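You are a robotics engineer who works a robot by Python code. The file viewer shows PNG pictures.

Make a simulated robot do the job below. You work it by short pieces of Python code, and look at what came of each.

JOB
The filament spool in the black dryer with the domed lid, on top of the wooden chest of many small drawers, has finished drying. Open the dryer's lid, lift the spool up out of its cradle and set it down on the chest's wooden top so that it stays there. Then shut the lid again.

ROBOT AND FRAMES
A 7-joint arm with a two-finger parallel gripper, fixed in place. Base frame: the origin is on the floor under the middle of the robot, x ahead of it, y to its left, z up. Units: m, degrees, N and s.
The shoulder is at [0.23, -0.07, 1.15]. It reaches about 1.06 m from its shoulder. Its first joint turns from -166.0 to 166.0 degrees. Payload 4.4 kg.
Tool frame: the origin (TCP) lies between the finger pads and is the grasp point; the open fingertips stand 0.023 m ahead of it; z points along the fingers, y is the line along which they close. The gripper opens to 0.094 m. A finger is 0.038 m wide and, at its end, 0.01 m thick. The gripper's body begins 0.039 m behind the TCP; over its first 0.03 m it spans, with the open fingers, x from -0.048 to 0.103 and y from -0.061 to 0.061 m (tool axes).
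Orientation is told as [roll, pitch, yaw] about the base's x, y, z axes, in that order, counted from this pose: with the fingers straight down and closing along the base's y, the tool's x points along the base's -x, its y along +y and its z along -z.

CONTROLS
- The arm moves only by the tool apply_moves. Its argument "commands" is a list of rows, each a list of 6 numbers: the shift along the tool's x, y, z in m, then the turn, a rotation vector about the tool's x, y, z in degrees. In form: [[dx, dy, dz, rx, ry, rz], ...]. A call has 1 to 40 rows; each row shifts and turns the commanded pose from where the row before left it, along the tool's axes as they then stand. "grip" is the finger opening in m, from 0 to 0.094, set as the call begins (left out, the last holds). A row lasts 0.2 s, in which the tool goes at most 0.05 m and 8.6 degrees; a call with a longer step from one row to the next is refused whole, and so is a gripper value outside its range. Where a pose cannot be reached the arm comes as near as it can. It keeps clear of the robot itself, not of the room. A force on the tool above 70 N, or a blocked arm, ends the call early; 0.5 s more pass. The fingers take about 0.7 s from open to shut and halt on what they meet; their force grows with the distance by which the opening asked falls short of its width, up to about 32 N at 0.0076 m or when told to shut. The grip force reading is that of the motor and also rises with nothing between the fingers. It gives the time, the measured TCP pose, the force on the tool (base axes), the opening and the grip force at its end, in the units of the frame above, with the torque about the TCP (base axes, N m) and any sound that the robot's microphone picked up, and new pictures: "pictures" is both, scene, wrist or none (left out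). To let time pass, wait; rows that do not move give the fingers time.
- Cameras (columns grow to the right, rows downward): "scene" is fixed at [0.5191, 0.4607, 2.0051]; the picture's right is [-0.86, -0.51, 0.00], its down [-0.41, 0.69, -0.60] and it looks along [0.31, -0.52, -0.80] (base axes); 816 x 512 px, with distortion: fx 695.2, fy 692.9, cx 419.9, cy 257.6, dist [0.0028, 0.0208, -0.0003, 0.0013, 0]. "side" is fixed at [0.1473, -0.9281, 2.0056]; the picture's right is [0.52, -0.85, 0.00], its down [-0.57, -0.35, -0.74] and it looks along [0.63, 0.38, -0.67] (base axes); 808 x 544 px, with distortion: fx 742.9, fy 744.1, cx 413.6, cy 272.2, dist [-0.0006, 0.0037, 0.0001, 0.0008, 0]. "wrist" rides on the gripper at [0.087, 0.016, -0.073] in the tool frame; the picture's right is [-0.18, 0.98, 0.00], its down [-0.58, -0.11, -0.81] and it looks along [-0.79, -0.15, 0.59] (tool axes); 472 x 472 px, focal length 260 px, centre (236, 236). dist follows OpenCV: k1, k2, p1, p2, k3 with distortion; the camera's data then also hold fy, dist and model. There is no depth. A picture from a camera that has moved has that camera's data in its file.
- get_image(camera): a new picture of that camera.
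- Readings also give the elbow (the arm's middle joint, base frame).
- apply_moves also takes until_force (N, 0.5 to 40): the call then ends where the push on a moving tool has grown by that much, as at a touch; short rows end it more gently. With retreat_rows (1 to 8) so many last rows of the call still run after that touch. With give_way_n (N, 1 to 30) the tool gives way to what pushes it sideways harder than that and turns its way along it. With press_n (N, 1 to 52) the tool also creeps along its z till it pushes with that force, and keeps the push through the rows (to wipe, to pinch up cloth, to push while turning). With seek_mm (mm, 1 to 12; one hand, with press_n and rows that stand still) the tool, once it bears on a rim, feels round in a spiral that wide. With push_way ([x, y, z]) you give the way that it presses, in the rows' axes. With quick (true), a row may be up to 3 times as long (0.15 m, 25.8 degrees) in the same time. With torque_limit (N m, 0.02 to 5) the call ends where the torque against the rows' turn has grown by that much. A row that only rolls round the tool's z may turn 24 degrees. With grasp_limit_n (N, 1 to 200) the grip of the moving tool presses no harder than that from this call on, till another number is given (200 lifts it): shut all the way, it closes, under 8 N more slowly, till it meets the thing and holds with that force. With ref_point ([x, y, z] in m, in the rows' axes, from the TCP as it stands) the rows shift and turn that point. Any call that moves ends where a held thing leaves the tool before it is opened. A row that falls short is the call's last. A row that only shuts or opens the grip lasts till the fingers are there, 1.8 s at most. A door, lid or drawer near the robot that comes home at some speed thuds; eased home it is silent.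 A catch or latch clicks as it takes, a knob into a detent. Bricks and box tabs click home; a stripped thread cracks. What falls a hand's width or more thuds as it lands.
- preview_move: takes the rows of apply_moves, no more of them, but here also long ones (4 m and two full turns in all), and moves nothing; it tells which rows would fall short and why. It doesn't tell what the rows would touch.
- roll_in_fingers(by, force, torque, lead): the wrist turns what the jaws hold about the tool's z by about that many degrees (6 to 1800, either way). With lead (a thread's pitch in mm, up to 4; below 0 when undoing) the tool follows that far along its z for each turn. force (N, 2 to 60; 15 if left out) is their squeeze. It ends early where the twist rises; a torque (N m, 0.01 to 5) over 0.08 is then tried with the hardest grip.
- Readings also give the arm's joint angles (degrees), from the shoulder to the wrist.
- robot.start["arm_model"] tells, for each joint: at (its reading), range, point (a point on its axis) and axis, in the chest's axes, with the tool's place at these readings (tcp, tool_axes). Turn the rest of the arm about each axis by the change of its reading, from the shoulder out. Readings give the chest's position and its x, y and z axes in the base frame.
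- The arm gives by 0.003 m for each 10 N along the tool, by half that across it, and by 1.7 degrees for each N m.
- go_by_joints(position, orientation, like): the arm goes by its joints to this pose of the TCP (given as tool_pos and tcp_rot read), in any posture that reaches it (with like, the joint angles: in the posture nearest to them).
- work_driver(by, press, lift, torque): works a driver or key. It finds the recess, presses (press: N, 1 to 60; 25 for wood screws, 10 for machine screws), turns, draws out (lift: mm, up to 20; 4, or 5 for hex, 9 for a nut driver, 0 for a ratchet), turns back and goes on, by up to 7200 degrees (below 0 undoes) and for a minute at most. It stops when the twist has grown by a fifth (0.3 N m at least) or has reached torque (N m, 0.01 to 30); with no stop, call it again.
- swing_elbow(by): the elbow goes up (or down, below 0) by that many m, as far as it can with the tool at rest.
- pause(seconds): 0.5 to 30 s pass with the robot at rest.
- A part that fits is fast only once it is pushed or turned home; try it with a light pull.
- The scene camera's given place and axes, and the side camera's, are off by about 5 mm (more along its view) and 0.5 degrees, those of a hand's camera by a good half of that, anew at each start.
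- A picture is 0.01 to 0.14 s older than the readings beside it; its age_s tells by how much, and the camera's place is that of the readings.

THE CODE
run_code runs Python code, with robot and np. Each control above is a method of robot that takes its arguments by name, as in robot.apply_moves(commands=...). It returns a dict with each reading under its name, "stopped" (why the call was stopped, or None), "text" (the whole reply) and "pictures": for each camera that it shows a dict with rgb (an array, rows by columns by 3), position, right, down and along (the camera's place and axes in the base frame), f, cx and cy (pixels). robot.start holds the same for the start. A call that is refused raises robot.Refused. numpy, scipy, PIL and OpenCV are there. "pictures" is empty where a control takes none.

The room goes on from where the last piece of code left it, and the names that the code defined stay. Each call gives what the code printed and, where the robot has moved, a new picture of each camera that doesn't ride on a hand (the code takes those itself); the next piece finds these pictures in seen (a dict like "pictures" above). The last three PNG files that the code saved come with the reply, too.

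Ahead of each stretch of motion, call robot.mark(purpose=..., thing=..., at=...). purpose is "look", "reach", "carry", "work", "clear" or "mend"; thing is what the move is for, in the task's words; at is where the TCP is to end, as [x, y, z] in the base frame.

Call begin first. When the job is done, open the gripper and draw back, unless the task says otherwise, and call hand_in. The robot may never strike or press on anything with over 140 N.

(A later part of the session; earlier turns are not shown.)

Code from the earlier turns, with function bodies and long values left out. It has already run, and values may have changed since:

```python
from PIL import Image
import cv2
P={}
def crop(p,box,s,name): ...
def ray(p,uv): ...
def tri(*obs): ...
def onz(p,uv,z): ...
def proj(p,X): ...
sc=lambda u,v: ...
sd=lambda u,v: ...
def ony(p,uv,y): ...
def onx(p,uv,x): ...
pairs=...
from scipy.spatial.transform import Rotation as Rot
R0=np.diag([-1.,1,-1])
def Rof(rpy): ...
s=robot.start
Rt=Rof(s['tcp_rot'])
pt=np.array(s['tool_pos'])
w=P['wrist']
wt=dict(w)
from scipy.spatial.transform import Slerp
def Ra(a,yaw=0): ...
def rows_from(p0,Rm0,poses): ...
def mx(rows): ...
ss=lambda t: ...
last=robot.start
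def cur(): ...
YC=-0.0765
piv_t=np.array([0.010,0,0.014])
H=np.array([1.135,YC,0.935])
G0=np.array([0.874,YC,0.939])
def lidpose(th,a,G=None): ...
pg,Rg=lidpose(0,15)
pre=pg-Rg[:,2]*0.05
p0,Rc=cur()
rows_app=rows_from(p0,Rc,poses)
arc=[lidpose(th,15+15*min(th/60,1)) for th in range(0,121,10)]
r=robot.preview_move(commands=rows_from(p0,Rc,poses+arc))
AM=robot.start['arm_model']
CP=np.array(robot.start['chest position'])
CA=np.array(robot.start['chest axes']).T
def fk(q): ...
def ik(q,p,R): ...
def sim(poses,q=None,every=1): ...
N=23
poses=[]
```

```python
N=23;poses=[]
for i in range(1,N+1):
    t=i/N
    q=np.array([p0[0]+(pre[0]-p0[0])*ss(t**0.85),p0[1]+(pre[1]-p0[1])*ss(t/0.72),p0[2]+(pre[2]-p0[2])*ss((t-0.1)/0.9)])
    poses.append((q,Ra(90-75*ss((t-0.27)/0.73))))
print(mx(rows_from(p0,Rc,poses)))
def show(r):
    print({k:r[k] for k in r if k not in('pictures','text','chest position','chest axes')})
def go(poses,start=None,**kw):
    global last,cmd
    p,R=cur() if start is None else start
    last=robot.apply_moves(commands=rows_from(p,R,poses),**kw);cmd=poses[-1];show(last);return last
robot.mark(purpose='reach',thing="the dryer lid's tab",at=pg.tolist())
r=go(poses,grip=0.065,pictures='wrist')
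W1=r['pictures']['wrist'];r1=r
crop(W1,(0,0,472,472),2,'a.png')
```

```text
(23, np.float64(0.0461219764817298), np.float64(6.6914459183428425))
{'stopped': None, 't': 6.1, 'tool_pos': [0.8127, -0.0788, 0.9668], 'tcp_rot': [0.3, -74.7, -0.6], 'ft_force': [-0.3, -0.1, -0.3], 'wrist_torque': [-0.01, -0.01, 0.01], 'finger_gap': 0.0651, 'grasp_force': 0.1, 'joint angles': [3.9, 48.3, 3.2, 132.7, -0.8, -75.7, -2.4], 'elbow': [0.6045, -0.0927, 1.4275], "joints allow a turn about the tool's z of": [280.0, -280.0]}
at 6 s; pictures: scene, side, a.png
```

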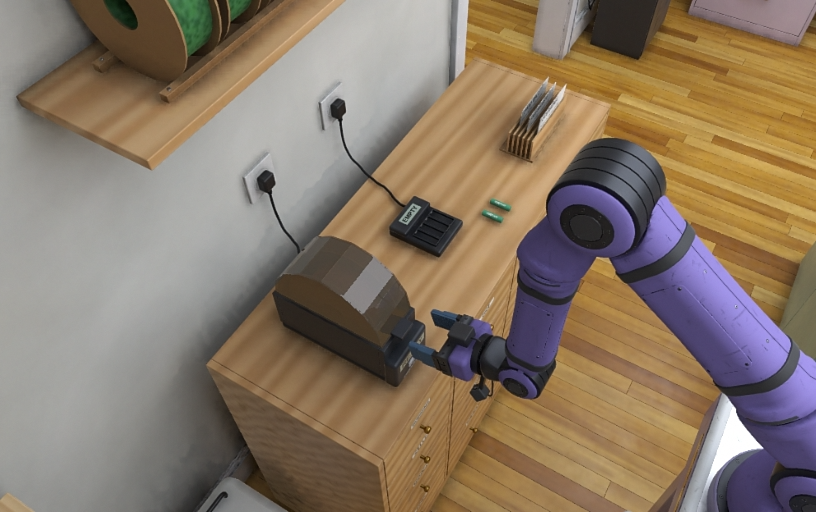

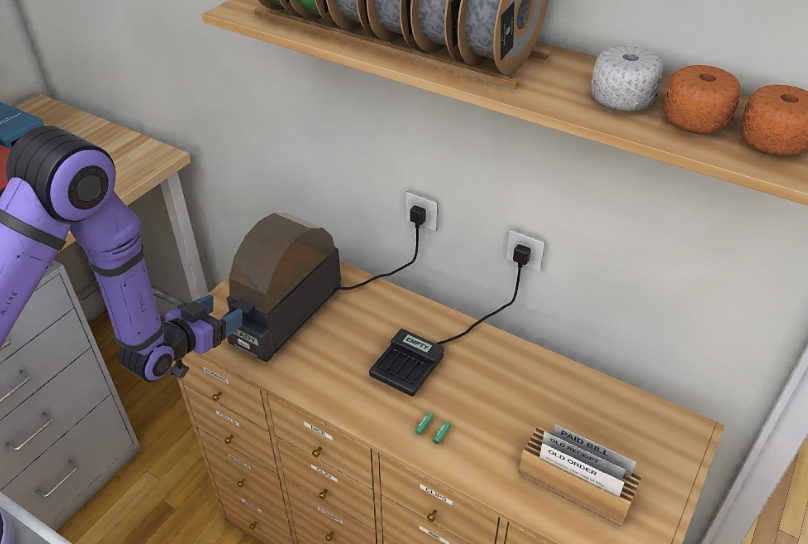

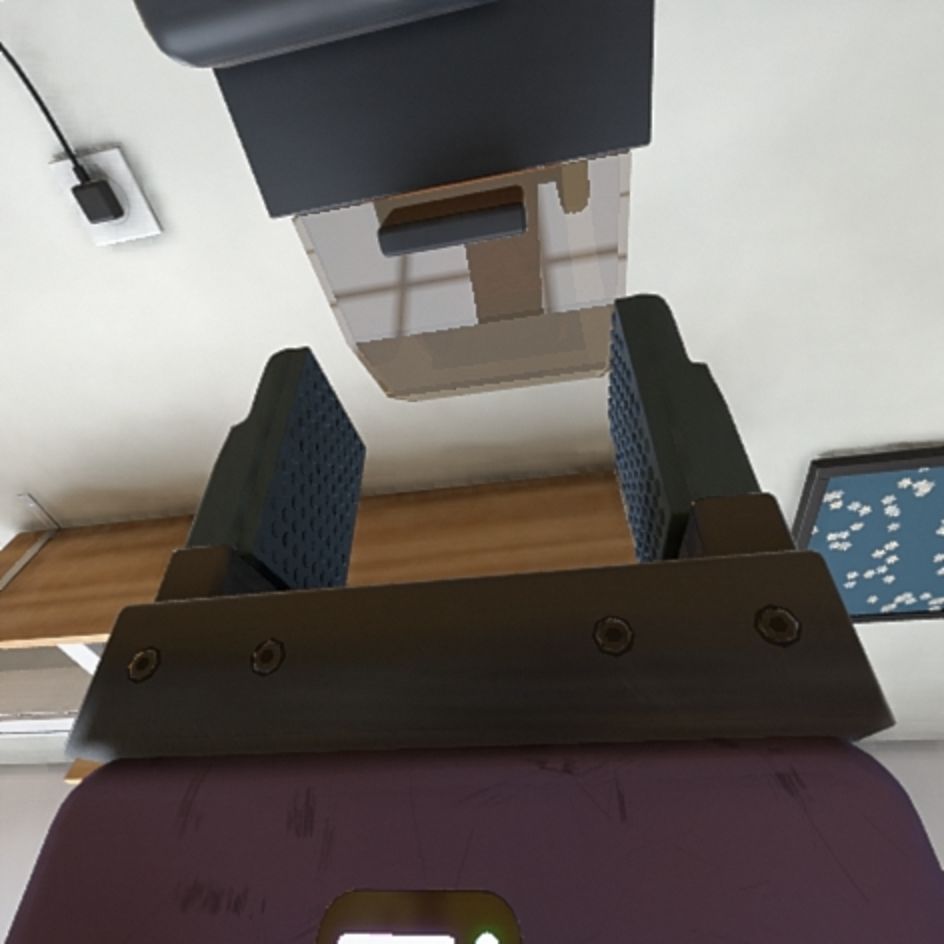

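```python
w2=lambda u,v:(u/2-.5,v/2-.5)
T={'tabFL':(sc(762,612),sd(192,555),w2(526,233)),'tabFR':(sc(815,538),sd(265,588),w2(382,257)),
'baseFL':(sc(668,680),sd(163,510),w2(651,145)),'baseFR':(sc(820,465),sd(365,600),w2(271,218)),
'lid1L':(sc(637,583),sd(172,415),w2(626,303)),'lid1R':(sc(783,388),sd(357,500),w2(348,344))}
for k,(a,b,c) in T.items(): print(k,*tri((P['scene'],a),(P['side'],b),(W1,c)))
print('plug1',*tri((P['scene'],(266,180)),(P['side'],(417,214)),(W1,w2(97,200))))
for x in [0.864,0.868,0.872]:
    print(x,[onx(W1,w2(*uv),x) for uv in [(526,233),(382,257),(525,203),(378,230)]])
for x in [0.883,0.887,0.891]:
    print(x,[onx(W1,w2(*uv),x) for uv in [(651,145),(271,218)]])
def overlay(p,box,s,name,lines):
    im=np.array(Image.fromarray(p['rgb']).crop(box).resize(((box[2]-box[0])*s,(box[3]-box[1])*s),Image.BICUBIC))
    for L in lines:
        uv=(proj(p,np.array(L))+.5-np.array(box[:2]))*s
        cv2.polylines(im,[np.round(uv).astype(np.int32)],False,(255,255,0),1,cv2.LINE_AA)
    Image.fromarray(im).save(name)
def fing():
    p,R=cur();g=last['finger_gap']/2;out=[]
    for sg in(1,-1):
        for y in (g,g+0.01):
            out.append([p+R@np.array([x,sg*y,z]) for x,z in[(-.019,-.023),(-.019,.023),(.019,.023),(.019,-.023)]])
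    return out
overlay(seen['scene'],(385,295,475,385),10,'a.png',fing())
overlay(seen['side'],(175,275,265,365),10,'b.png',fing())
overlay(W1,(0,0,472,472),2,'c.png',fing())
```

```text
tabFL [ 0.8688 -0.06    0.9402] [0.002096603357379649, 0.002902635358620618, 0.0019089901687762347]
tabFR [ 0.8689 -0.0982  0.9396] [0.002913612671083257, 0.004049289440978717, 0.003577621998285826]
baseFL [ 0.8879 -0.0243  0.9293] [0.003699731758712015, 0.004694985013644876, 0.0025905490578056914]
baseFR [ 0.8882 -0.132   0.9293] [0.003956533860153476, 0.007299735684343691, 0.005818641096942861]
lid1L [ 0.9003 -0.0291  0.9772] [0.00287322230362378, 0.0033098387552787686, 0.0019807056033641084]
lid1R [ 0.8996 -0.1274  0.9761] [0.0031971707760555354, 0.005398847145590823, 0.0048381326864426885]
plug1 [ 1.2366 -0.294   0.9658] [0.09200837678795873, 0.05227742107562604, 0.1311760183553388]
0.864 [array([ 0.864 , -0.0612,  0.9376]), array([ 0.864 , -0.1003,  0.9371]), array([ 0.864 , -0.0606,  0.9305]), array([ 0.864 , -0.0994,  0.9304])]
0.868 [array([ 0.868 , -0.0612,  0.9386]), array([ 0.868 , -0.1014,  0.9381]), array([ 0.868 , -0.0606,  0.9313]), array([ 0.868 , -0.1004,  0.9312])]
0.872 [array([ 0.872 , -0.0613,  0.9396]), array([ 0.872 , -0.1025,  0.9391]), array([ 0.872 , -0.0606,  0.9321]), array([ 0.872 , -0.1015,  0.932 ])]
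0.883 [array([ 0.883 , -0.0262,  0.9261]), array([ 0.883 , -0.1351,  0.9257])]
0.887 [array([ 0.887 , -0.0254,  0.9267]), array([ 0.887 , -0.1369,  0.9262])]
0.891 [array([ 0.891 , -0.0246,  0.9273]), array([ 0.891 , -0.1387,  0.9268])]
at 6 s; pictures: a.png, b.png, c.png
```

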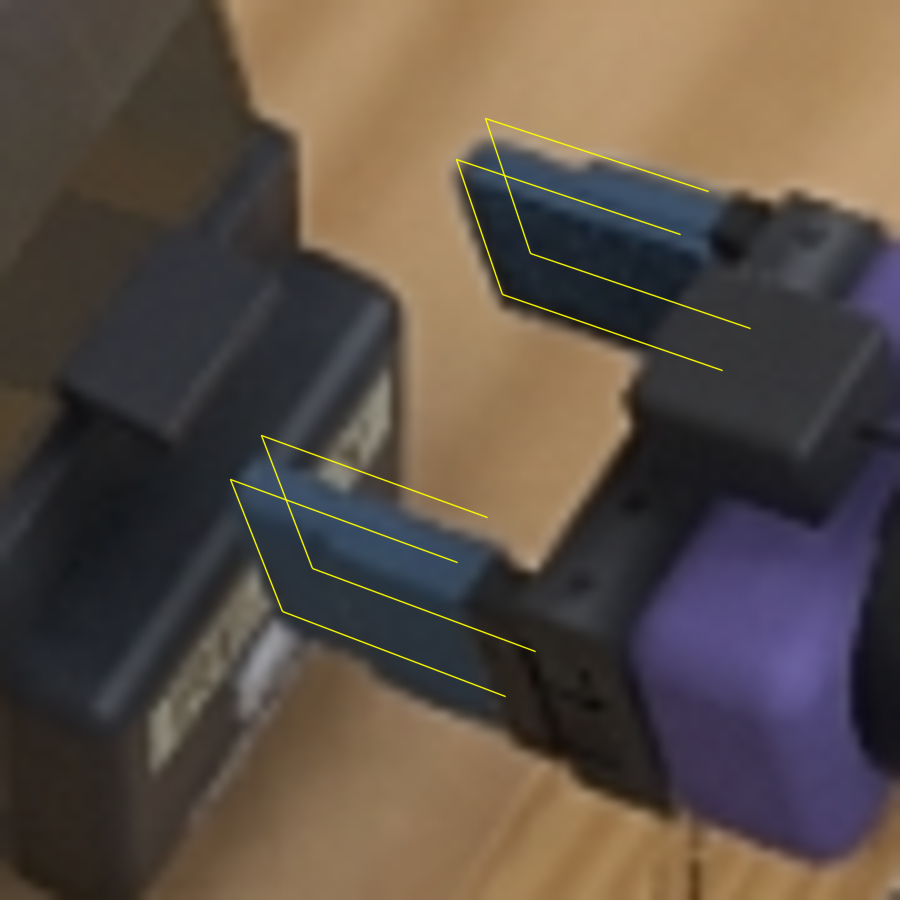

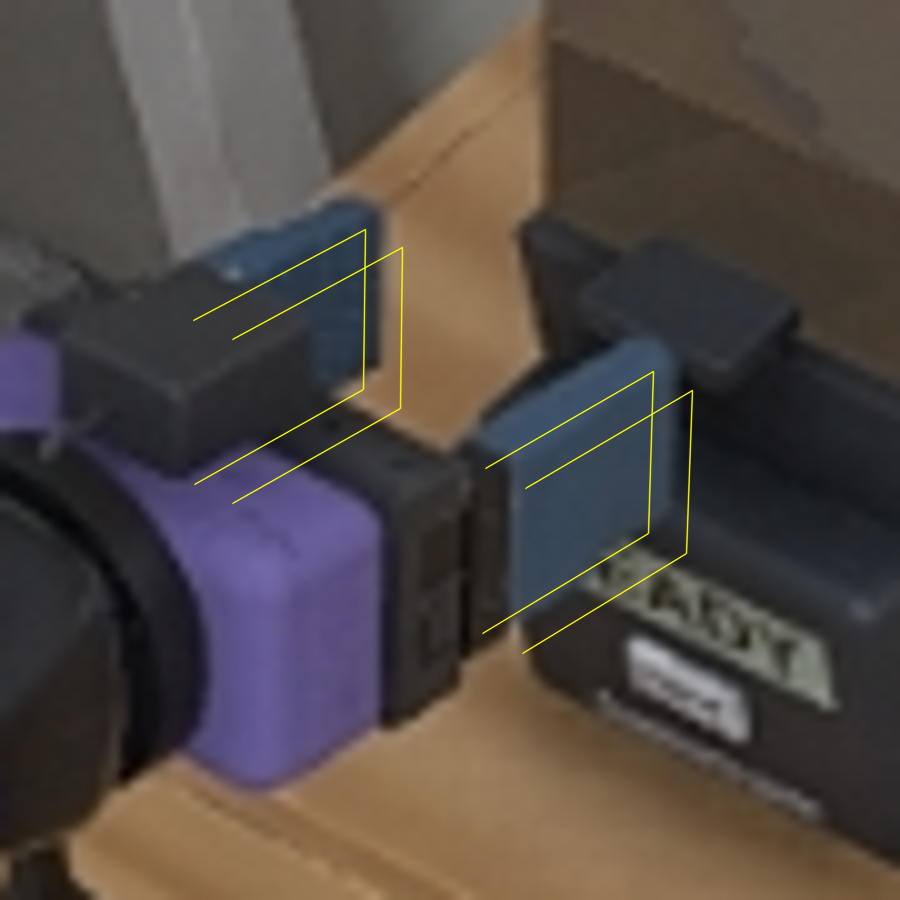

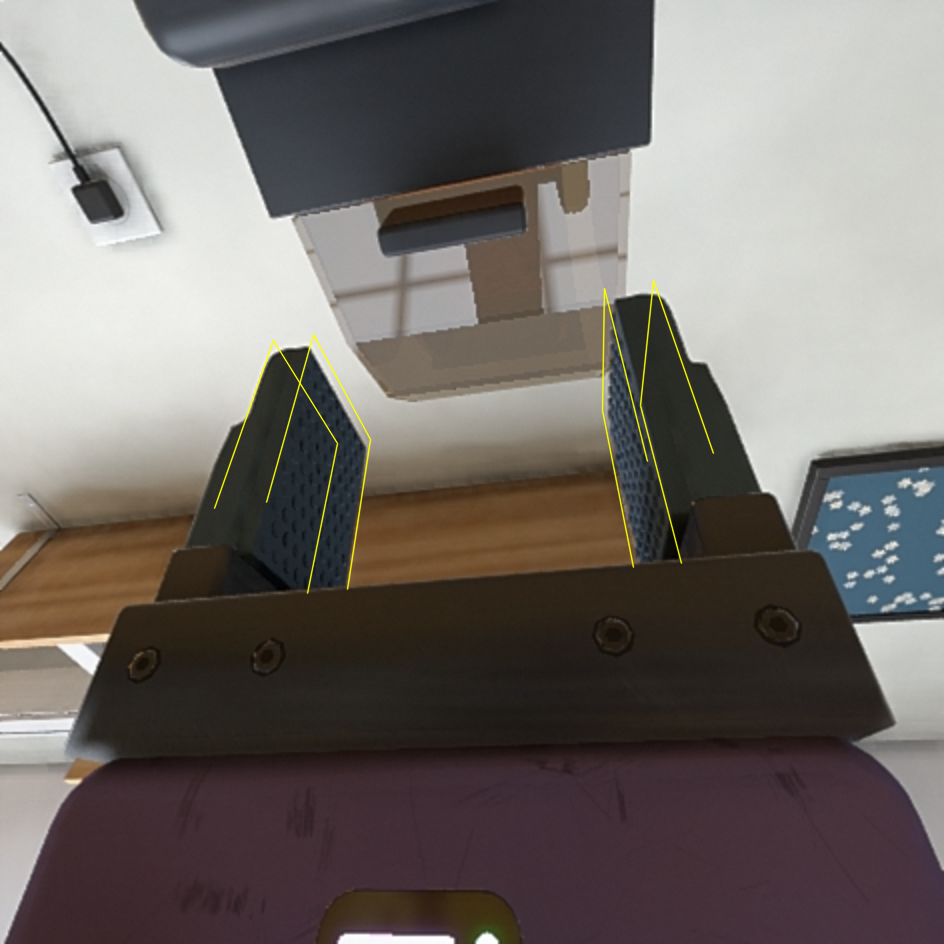

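```python
OFF={'scene':(0.1,1.4),'side':(-1.6,-3.4)}
def fix(p,c):
    q=dict(p);q['cx']=p['cx']+OFF[c][0];q['cy']=p['cy']+OFF[c][1];return q
S0,D0=fix(P['scene'],'scene'),fix(P['side'],'side')
for k,(a,b,c) in T.items(): print(k,*tri((S0,a),(D0,b)),*tri((S0,a),(D0,b),(W1,c)))
pairs.update({'tabBL':(sc(708,590),sd(228,520)),'tabBR':(sc(765,515),sd(300,553)),'baseBR':(sc(268,172),sd(715,268)),'chestFL':((382,460),(163,333)),'chestBR':((477,58),(724,424)),'bat1':((500,205),(442,432)),'plug1':((266,180),(417,214)),'shelf':((152,169),(204,23))})
for k,(a,b) in pairs.items(): print(k,*tri((S0,a),(D0,b)))
print('plug2',*tri((S0,(338,108)),(D0,(522,254)),(W1,w2(97,200))))
print(onz(S0,(260+12.5-.5,225+68-.5),0.927),onz(D0,(260+78-.5,200+48.5-.5),0.927))
```

```text
tabFL [ 0.869  -0.0635  0.9367] [0.0004051519944729751, 0.0004051519944730968] [ 0.8686 -0.0626  0.9379] [0.0005489381830928656, 0.0014951442751646527, 0.0015965508164165025]
tabFR [ 0.8699 -0.1004  0.9356] [0.0003298428874486449, 0.00032984288744902795] [ 0.8691 -0.1009  0.9374] [0.001399388243994231, 0.0007309006279199426, 0.0011827021824428103]
baseFL [ 0.8874 -0.0281  0.9273] [0.001028573053430307, 0.001028573053430818] [ 0.8875 -0.027   0.9269] [0.001254355442829719, 0.001544710520175645, 0.0016803639764365916]
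baseFR [ 0.8891 -0.1334  0.9276] [0.0020771477193483375, 0.0020771477193483852] [ 0.8886 -0.1349  0.927 ] [0.002213643744538845, 0.002838115357163154, 0.0025481425946212383]
lid1L [ 0.9001 -0.033   0.9743] [3.076845917569695e-06, 3.076845917822456e-06] [ 0.8999 -0.0318  0.9746] [0.0009772087600154133, 0.001210740693561128, 0.0019208985305358471]
lid1R [ 0.9005 -0.1289  0.9735] [0.0007205755895135893, 0.0007205755895133977] [ 0.8998 -0.13    0.974 ] [0.0015442750631437764, 0.0010195925864013447, 0.0017945709795391363]
l0L [ 0.8923 -0.032   0.9294] [0.00020185830313942325, 0.00020185830313939566]
l0R [ 0.8933 -0.1314  0.9292] [0.0010967960592591624, 0.0010967960592590347]
l2L [ 0.9272 -0.0305  1.0124] [4.9562519099478e-05, 4.956251909947929e-05]
l2R [ 0.9272 -0.1271  1.013 ] [0.0014238604396337323, 0.0014238604396336436]
l3L [ 0.9658 -0.031   1.0372] [0.0009770130602929188, 0.000977013060292491]
l3R [ 0.9664 -0.128   1.0369] [0.00011284459364856705, 0.00011284459364873327]
l4L [ 1.0084 -0.0317  1.0462] [0.00025598618713893937, 0.00025598618713874627]
l4R [ 1.0121 -0.1285  1.0434] [1.498512234139884e-05, 1.498512234172464e-05]
l5L [ 1.055  -0.0317  1.0362] [0.0015934051526894895, 0.0015934051526896203]
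l5R [ 1.0584 -0.1269  1.0351] [0.00013607194259260613, 0.00013607194259283701]
panelFL [ 0.8643 -0.0292  0.8879] [0.0008176789057964428, 0.0008176789057962669]
panelFR [ 0.8643 -0.1314  0.8889] [0.0005392536958168203, 0.0005392536958168506]
tabBL [ 0.8915 -0.0621  0.936 ] [0.0005167307382380175, 0.0005167307382379916]
tabBR [ 0.8914 -0.0998  0.9359] [0.0012262179929289586, 0.0012262179929286672]
baseBR [ 1.137  -0.1349  0.9299] [0.004842237076415242, 0.004842237076414995]
chestFL [0.8073 0.1079 0.8155] [0.00030590413819034113, 0.00030590413819038895]
chestBR [ 1.2059 -0.9952  0.8043] [0.0021276991875643103, 0.0021276991875642513]
bat1 [ 0.9017 -0.5366  0.8108] [2.3820607915069032e-05, 2.382060791511237e-05]
plug1 [ 1.308  -0.2352  0.9473] [0.00010309985876373003, 0.000103099858763797]
shelf [1.1024 0.1177 1.3995] [0.0015125935183404834, 0.0015125935183407967]
plug2 [ 1.3096 -0.5024  0.9422] [0.002283292436707873, 0.00287287018564584, 0.004734121869310652]
[ 1.1321 -0.0256  0.927 ] [ 1.1336 -0.1337  0.927 ]
at 6 s; pictures: none, as the robot has not moved
```

```python
YC=-0.0812
H=np.array([1.132,YC,0.929]); G0=np.array([0.8755,YC,0.9345])
def line(a,b,n,ease=True):
    sl=Slerp([0,1],Rot.from_matrix([a[1],b[1]]))
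    return [(a[0]+(b[0]-a[0])*s,sl(s).as_matrix()) for s in [float(ss(i/n)) if ease else i/n for i in range(1,n+1)]]
tgt=lidpose(0,15);print(tgt[0])
robot.mark(purpose='reach',thing="the dryer lid's tab",at=tgt[0].tolist())
r=go(line(cur(),tgt,5),pictures='wrist')
W2=r['pictures']['wrist'];crop(W2,(0,0,472,472),2,'a.png')
if np.linalg.norm(np.array(r['tool_pos'])-tgt[0])<0.003 and np.linalg.norm(r['ft_force'])<2:
    last=robot.apply_moves(commands=[[0]*6],grip=0.0,grasp_limit_n=8,pictures='wrist');show(last)
    crop(last['pictures']['wrist'],(136,90,336,290),5,'b.png')
```

```text
[ 0.8646 -0.0812  0.9478]
{'stopped': None, 't': 7.4, 'tool_pos': [0.865, -0.0798, 0.9487], 'tcp_rot': [-0.4, -75.3, 0.6], 'ft_force': [-0.2, 1.3, 0.1], 'wrist_torque': [-0.02, 0.01, -0.01], 'finger_gap': 0.0651, 'grasp_force': 0.1, 'joint angles': [3.8, 52.0, 2.9, 124.3, -1.6, -71.5, -2.4], 'elbow': [0.6219, -0.0936, 1.4073], "joints allow a turn about the tool's z of": [280.0, -280.0]}
{'stopped': None, 't': 9.6, 'tool_pos': [0.8645, -0.0802, 0.9488], 'tcp_rot': [-0.1, -75.4, 0.1], 'ft_force': [-1.5, -1.4, 0.5], 'mean force': [-0.35, -0.36, -0.07], 'wrist_torque': [0.02, 0.01, -0.07], 'finger_gap': 0.0396, 'grasp_force': 8.9, 'joint angles': [3.8, 52.0, 3.0, 124.3, -1.4, -71.7, -2.4], 'elbow': [0.6256, -0.0958, 1.403], "joints allow a turn about the tool's z of": [280.0, -280.0]}
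at 10 s; pictures: scene, side, a.png, b.png
```

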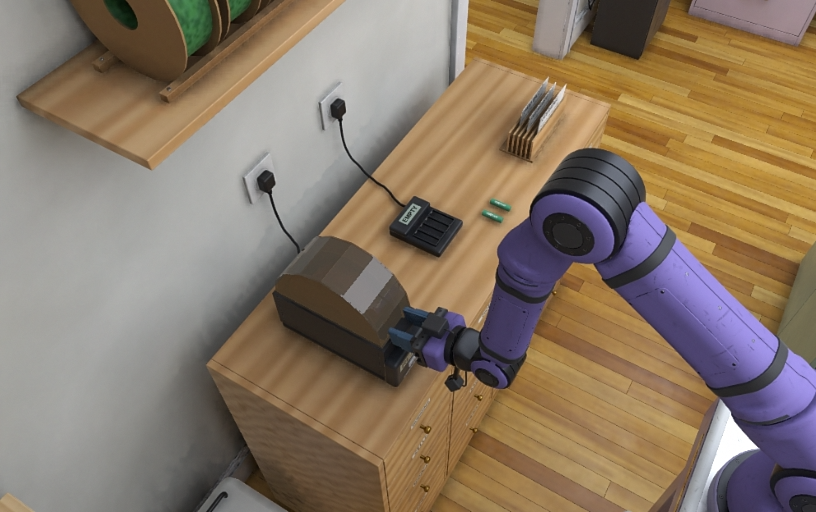

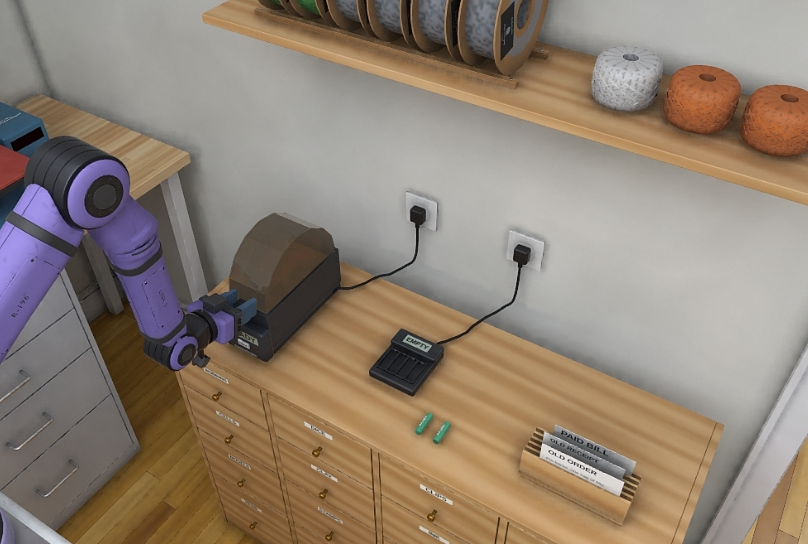

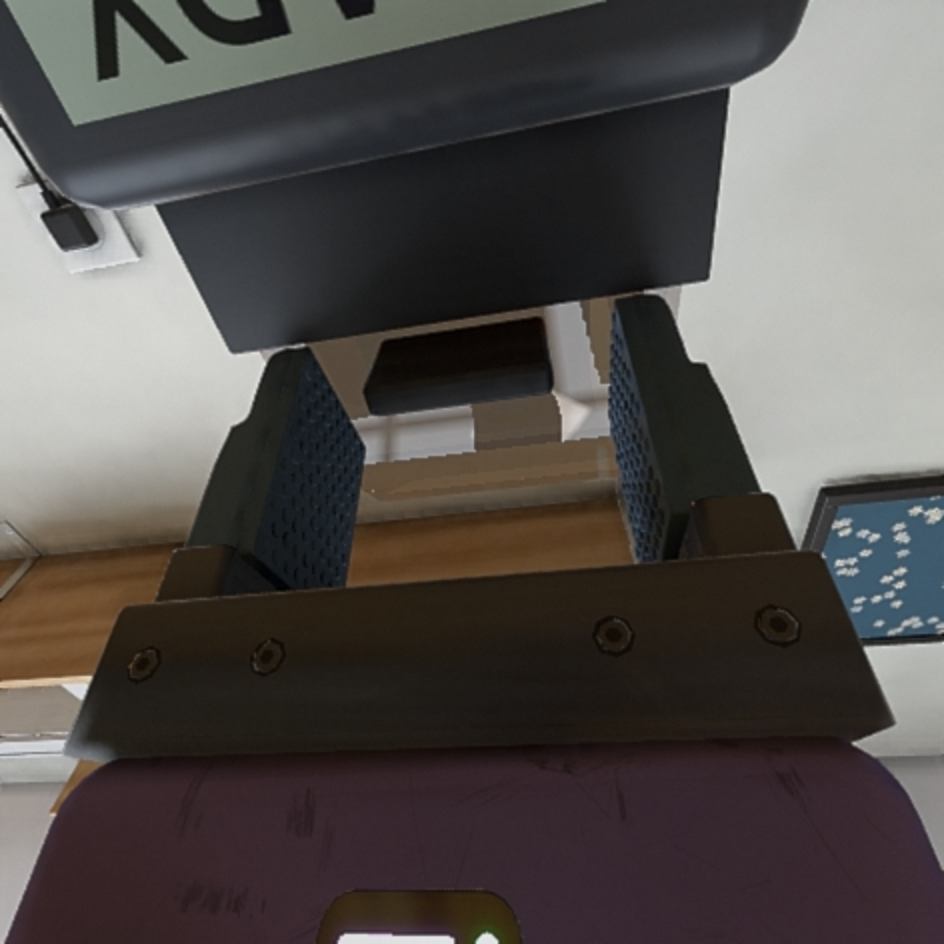

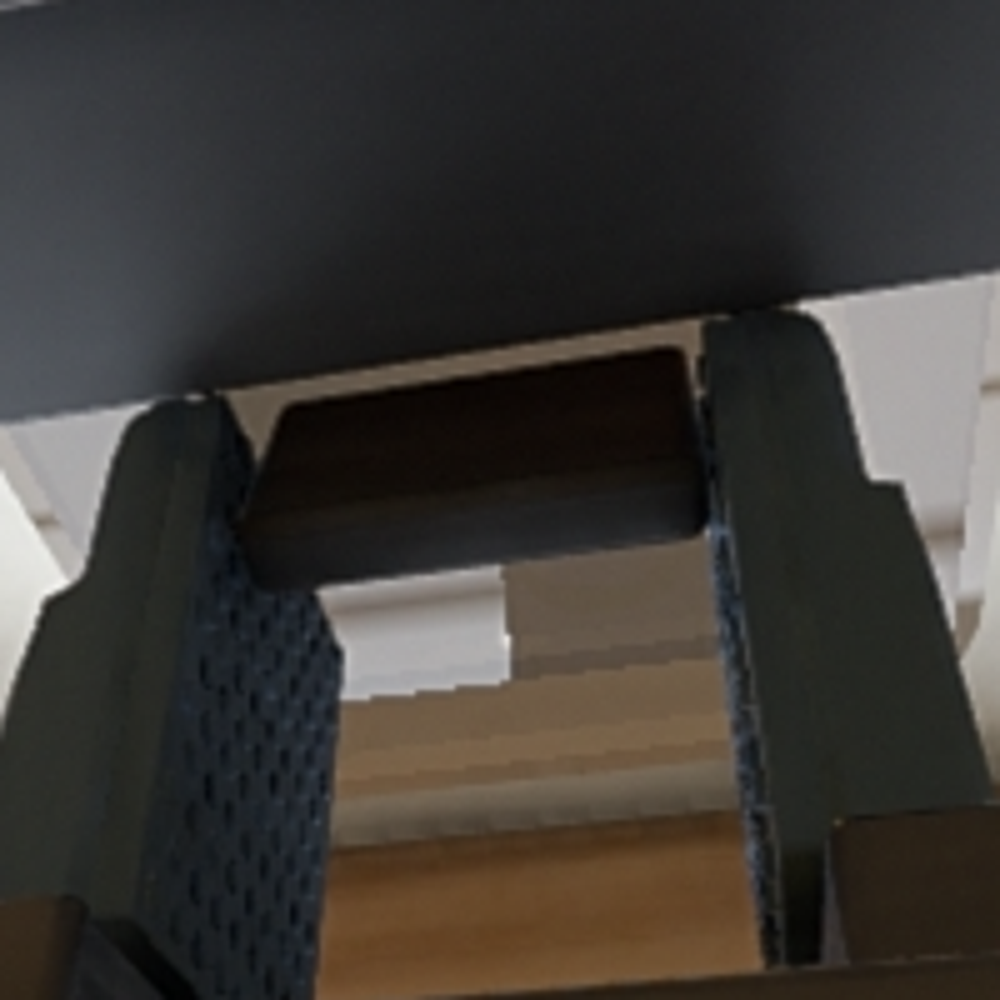

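```python
W3=last['pictures']['wrist'];r3=last
p,R=cur();G0=p+R@piv_t;print(G0);G0[1]=YC
A=lambda th:15+17*np.sin(np.pi/2*min(th/75,1))
def arcposes(t0,t1,n,f=ss): return [lidpose(th,A(th)) for th in [t0+(t1-t0)*float(f(i/n)) for i in range(1,n+1)]]
robot.mark(purpose='work',thing="the dryer's lid (open it)",at=lidpose(105,A(105))[0].tolist())
r=go(arcposes(0,50,14),start=lidpose(0,15),pictures='wrist')
crop(last['pictures']['wrist'],(136,90,336,290),5,'b.png')
crop(robot.get_image(camera='side')['pictures']['side'],(180,110,400,370),4,'a.png')
crop(robot.get_image(camera='scene')['pictures']['scene'],(215,160,455,400),4,'c.png')
```

```text
[ 0.8755 -0.0802  0.9356]
{'stopped': None, 't': 12.7, 'tool_pos': [0.9646, -0.0796, 1.145], 'tcp_rot': [-0.3, -60.3, 0.3], 'ft_force': [1.5, -2.4, -3.7], 'wrist_torque': [-0.01, 0.08, 0.03], 'finger_gap': 0.0397, 'grasp_force': 9.9, 'joint angles': [3.2, 31.8, 2.9, 108.2, 0.4, -20.4, -2.2], 'elbow': [0.5106, -0.0838, 1.5227], "joints allow a turn about the tool's z of": [310.0, -310.0]}
at 13 s; pictures: scene, side, b.png, a.png, c.png
```

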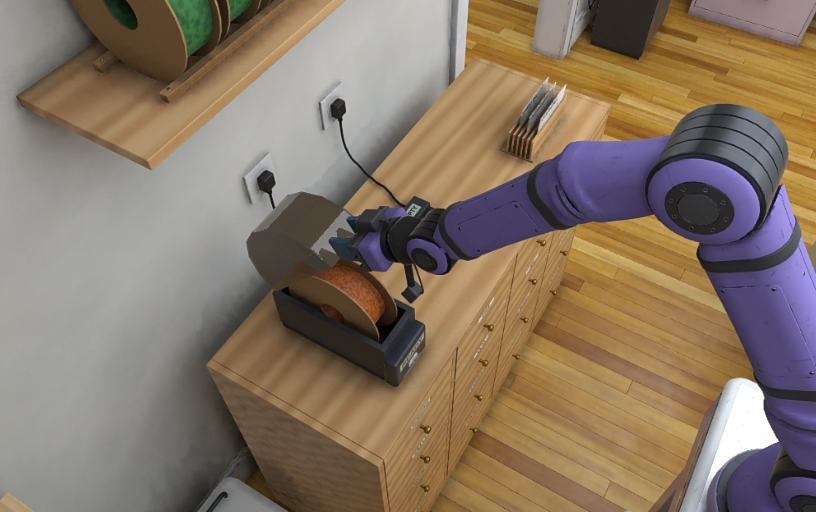

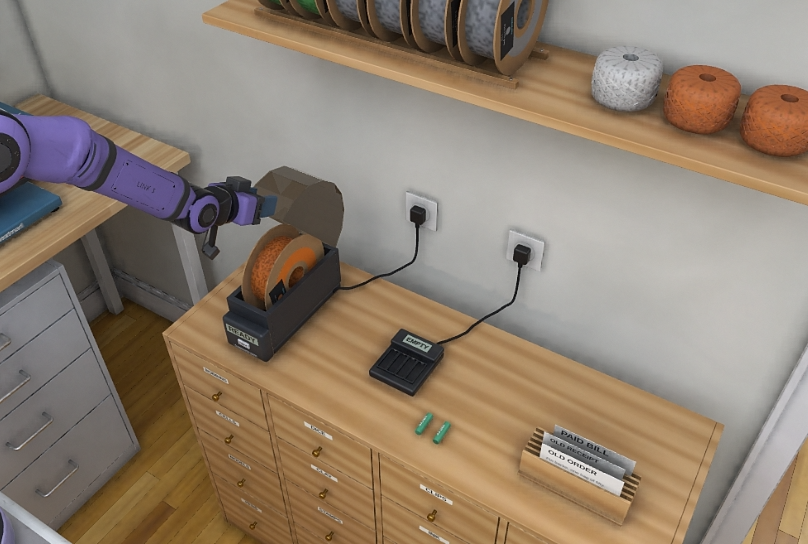

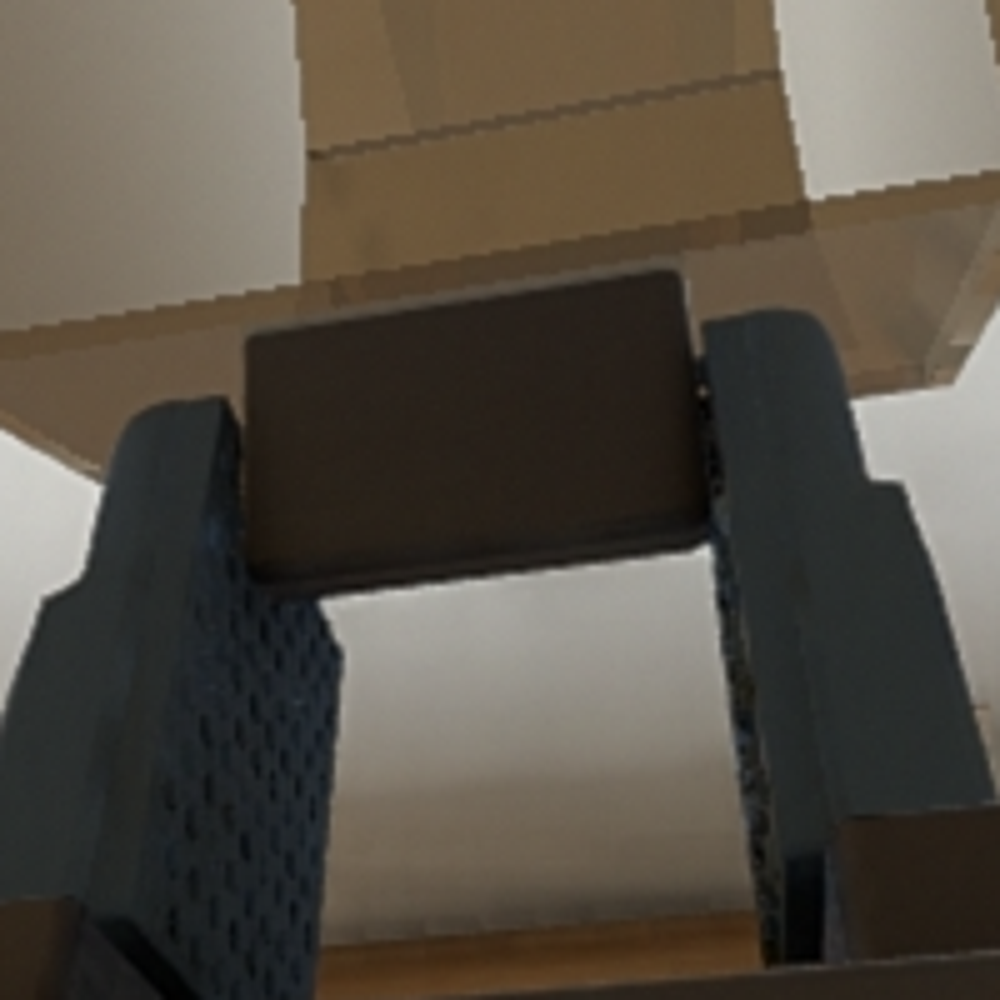

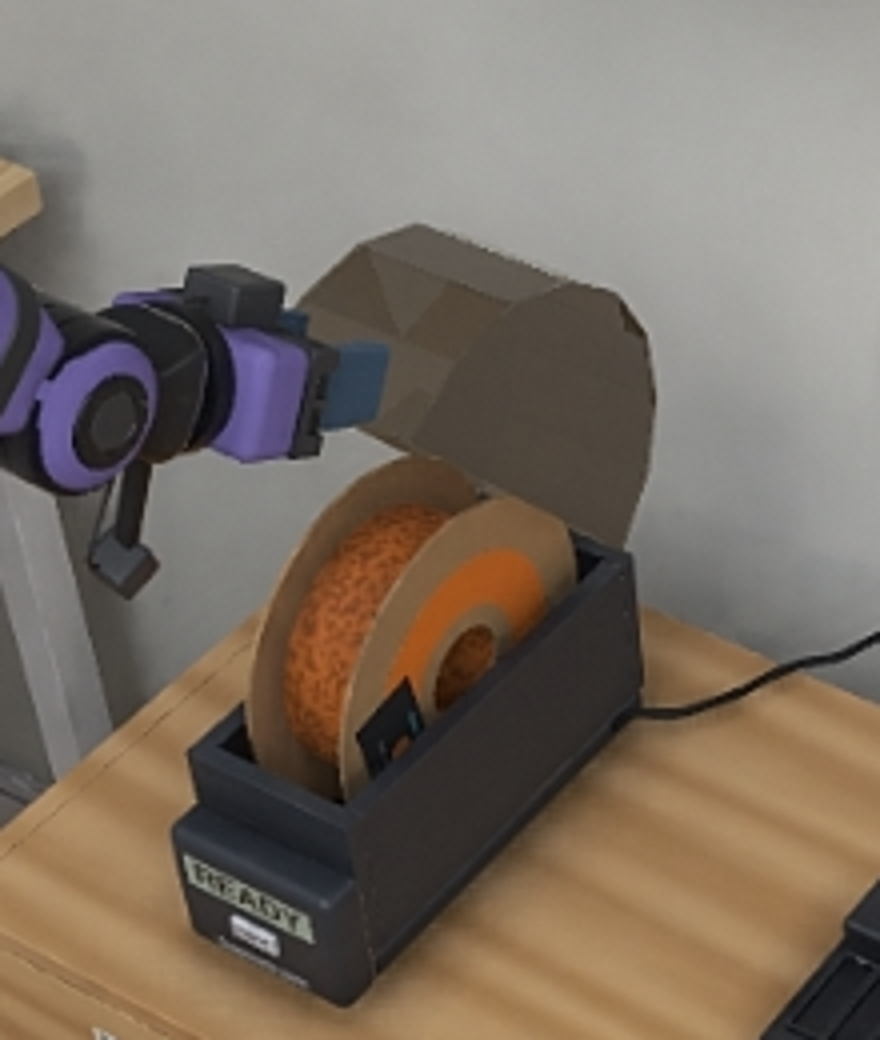

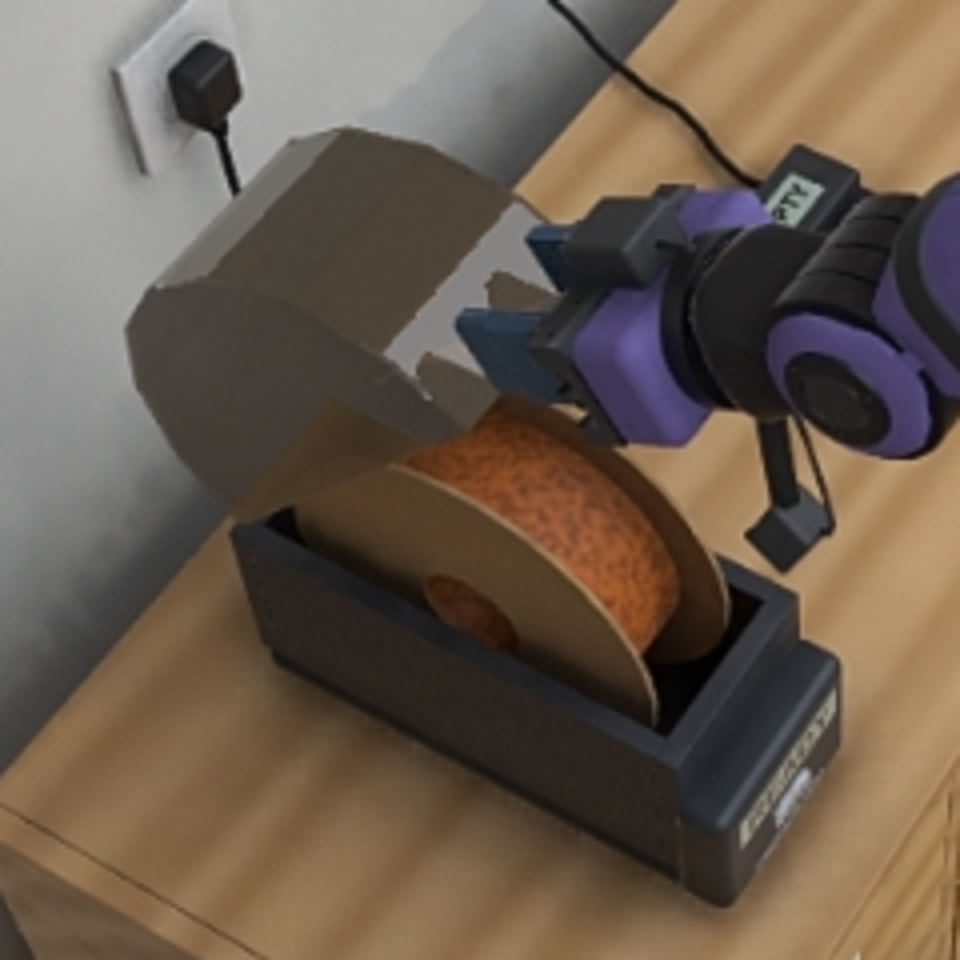

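```python
wc=lambda u,v:(136+u/5-.5,90+v/5-.5)
def edge(uvL,uvR,wd=0.04):
    # line along tool y of known length
    o,a=ray(wt,uvL);o,b=ray(wt,uvR)
    s=np.linalg.lstsq(np.stack([-a,b],1),np.array([0,wd,0]),rcond=None)[0]
    return o+(a*s[0]+b*s[1])/2
print('0 deg root-bottom',edge(wc(285,405),wc(684,343)),'front-bottom',edge(wc(236,523),wc(703,452)),'front-top',edge(wc(258,597),wc(708,532)))
print('50 deg root-bottom',edge(wc(245,338),wc(682,267)),'front-bottom',edge(wc(245,578),wc(710,512)),'front-top',edge(wc(268,605),wc(712,543)))
print('tab',*tri((W1,w2(382,257)),(W2,w2(370,417))),*tri((W1,w2(526,233)),(W2,w2(553,391))))
```

```text
0 deg root-bottom [ 0.0069 -0.0007  0.0298] front-bottom [ 0.0136 -0.0005  0.0067] front-top [ 0.0066 -0.0007  0.0045]
50 deg root-bottom [ 0.0182 -0.0004  0.0257] front-bottom [ 0.0102 -0.0005  0.0033] front-top [ 0.0047 -0.0004  0.005 ]
tab [ 0.8631 -0.0992  0.9371] [0.000791187229986987, 0.000791187229987043] [ 0.8641 -0.0605  0.9375] [0.0007409605704156964, 0.000740960570415703]
at 13 s; pictures: none, as the robot has not moved
```

```python
st=lidpose(50,A(50))
ps=arcposes(50,93,11)
ps=[(p+np.array([0,-0.001,0])*(i+1)/len(ps),R) for i,(p,R) in enumerate(ps)]
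r=go(ps,start=st,pictures='wrist')
H[1]-=0.001;G0[1]-=0.001
crop(last['pictures']['wrist'],(136,90,336,290),5,'b.png')
crop(robot.get_image(camera='side')['pictures']['side'],(200,90,420,370),4,'a.png')
```

```text
{'stopped': None, 't': 15.2, 'tool_pos': [1.1427, -0.0788, 1.1995], 'tcp_rot': [0.2, -57.8, 0.1], 'ft_force': [-3.8, -0.7, -5.5], 'wrist_torque': [0.14, 0.07, -0.03], 'finger_gap': 0.0402, 'grasp_force': 9.1, 'joint angles': [1.4, 47.1, 1.5, 68.5, 1.2, 6.4, -2.4], 'elbow': [0.5992, -0.0781, 1.4358], "joints allow a turn about the tool's z of": [230.0, -230.0]}
at 15 s; pictures: scene, side, b.png, a.png
```

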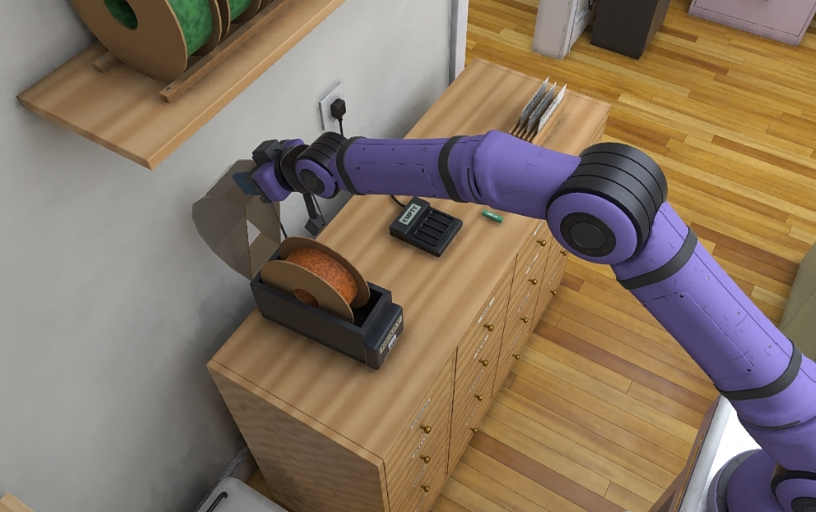

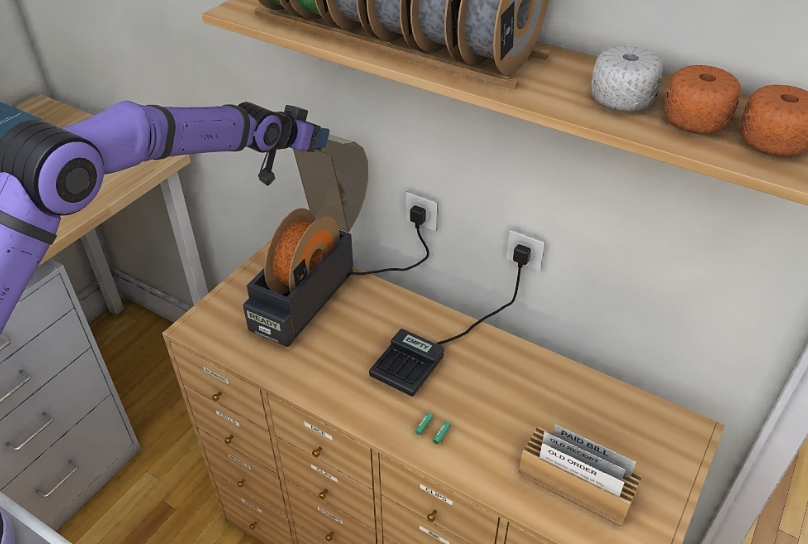

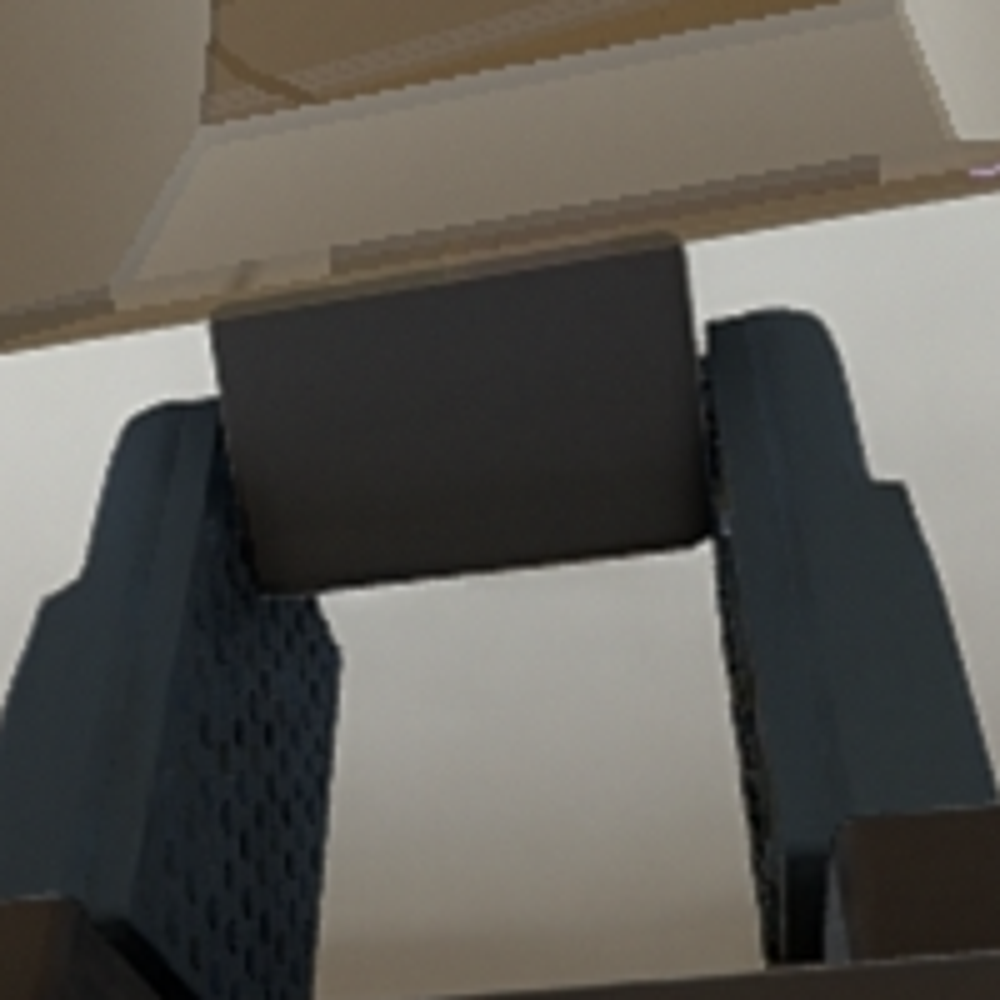

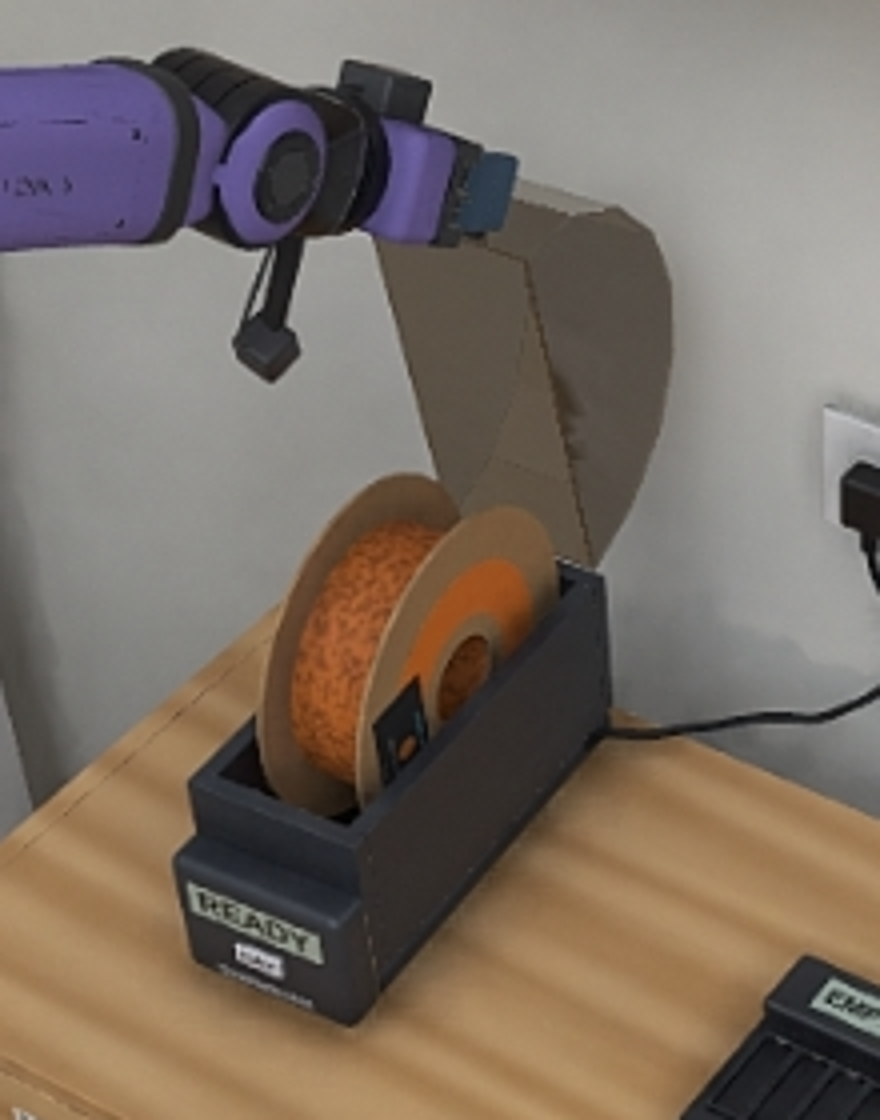

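```python
S1,D1=fix(seen['scene'],'scene'),fix(seen['side'],'side')
W4=last['pictures']['wrist'];r4=last
crop(S1,(180,140,420,380),4,'a.png')
crop(D1,(235,195,375,355),7,'b.png')
crop(W4,(0,0,472,472),2,'c.png')
a=edge(wc(208,312),wc(683,228));b=edge(wc(258,600),wc(712,542));print(a,b,np.degrees(np.arctan2((a-b)[0],(a-b)[2]))+32.2)
```

```text
[ 0.0258 -0.0002  0.0195] [ 0.0067 -0.0005  0.0035] 82.28314047283523
at 15 s; pictures: a.png, b.png, c.png
```

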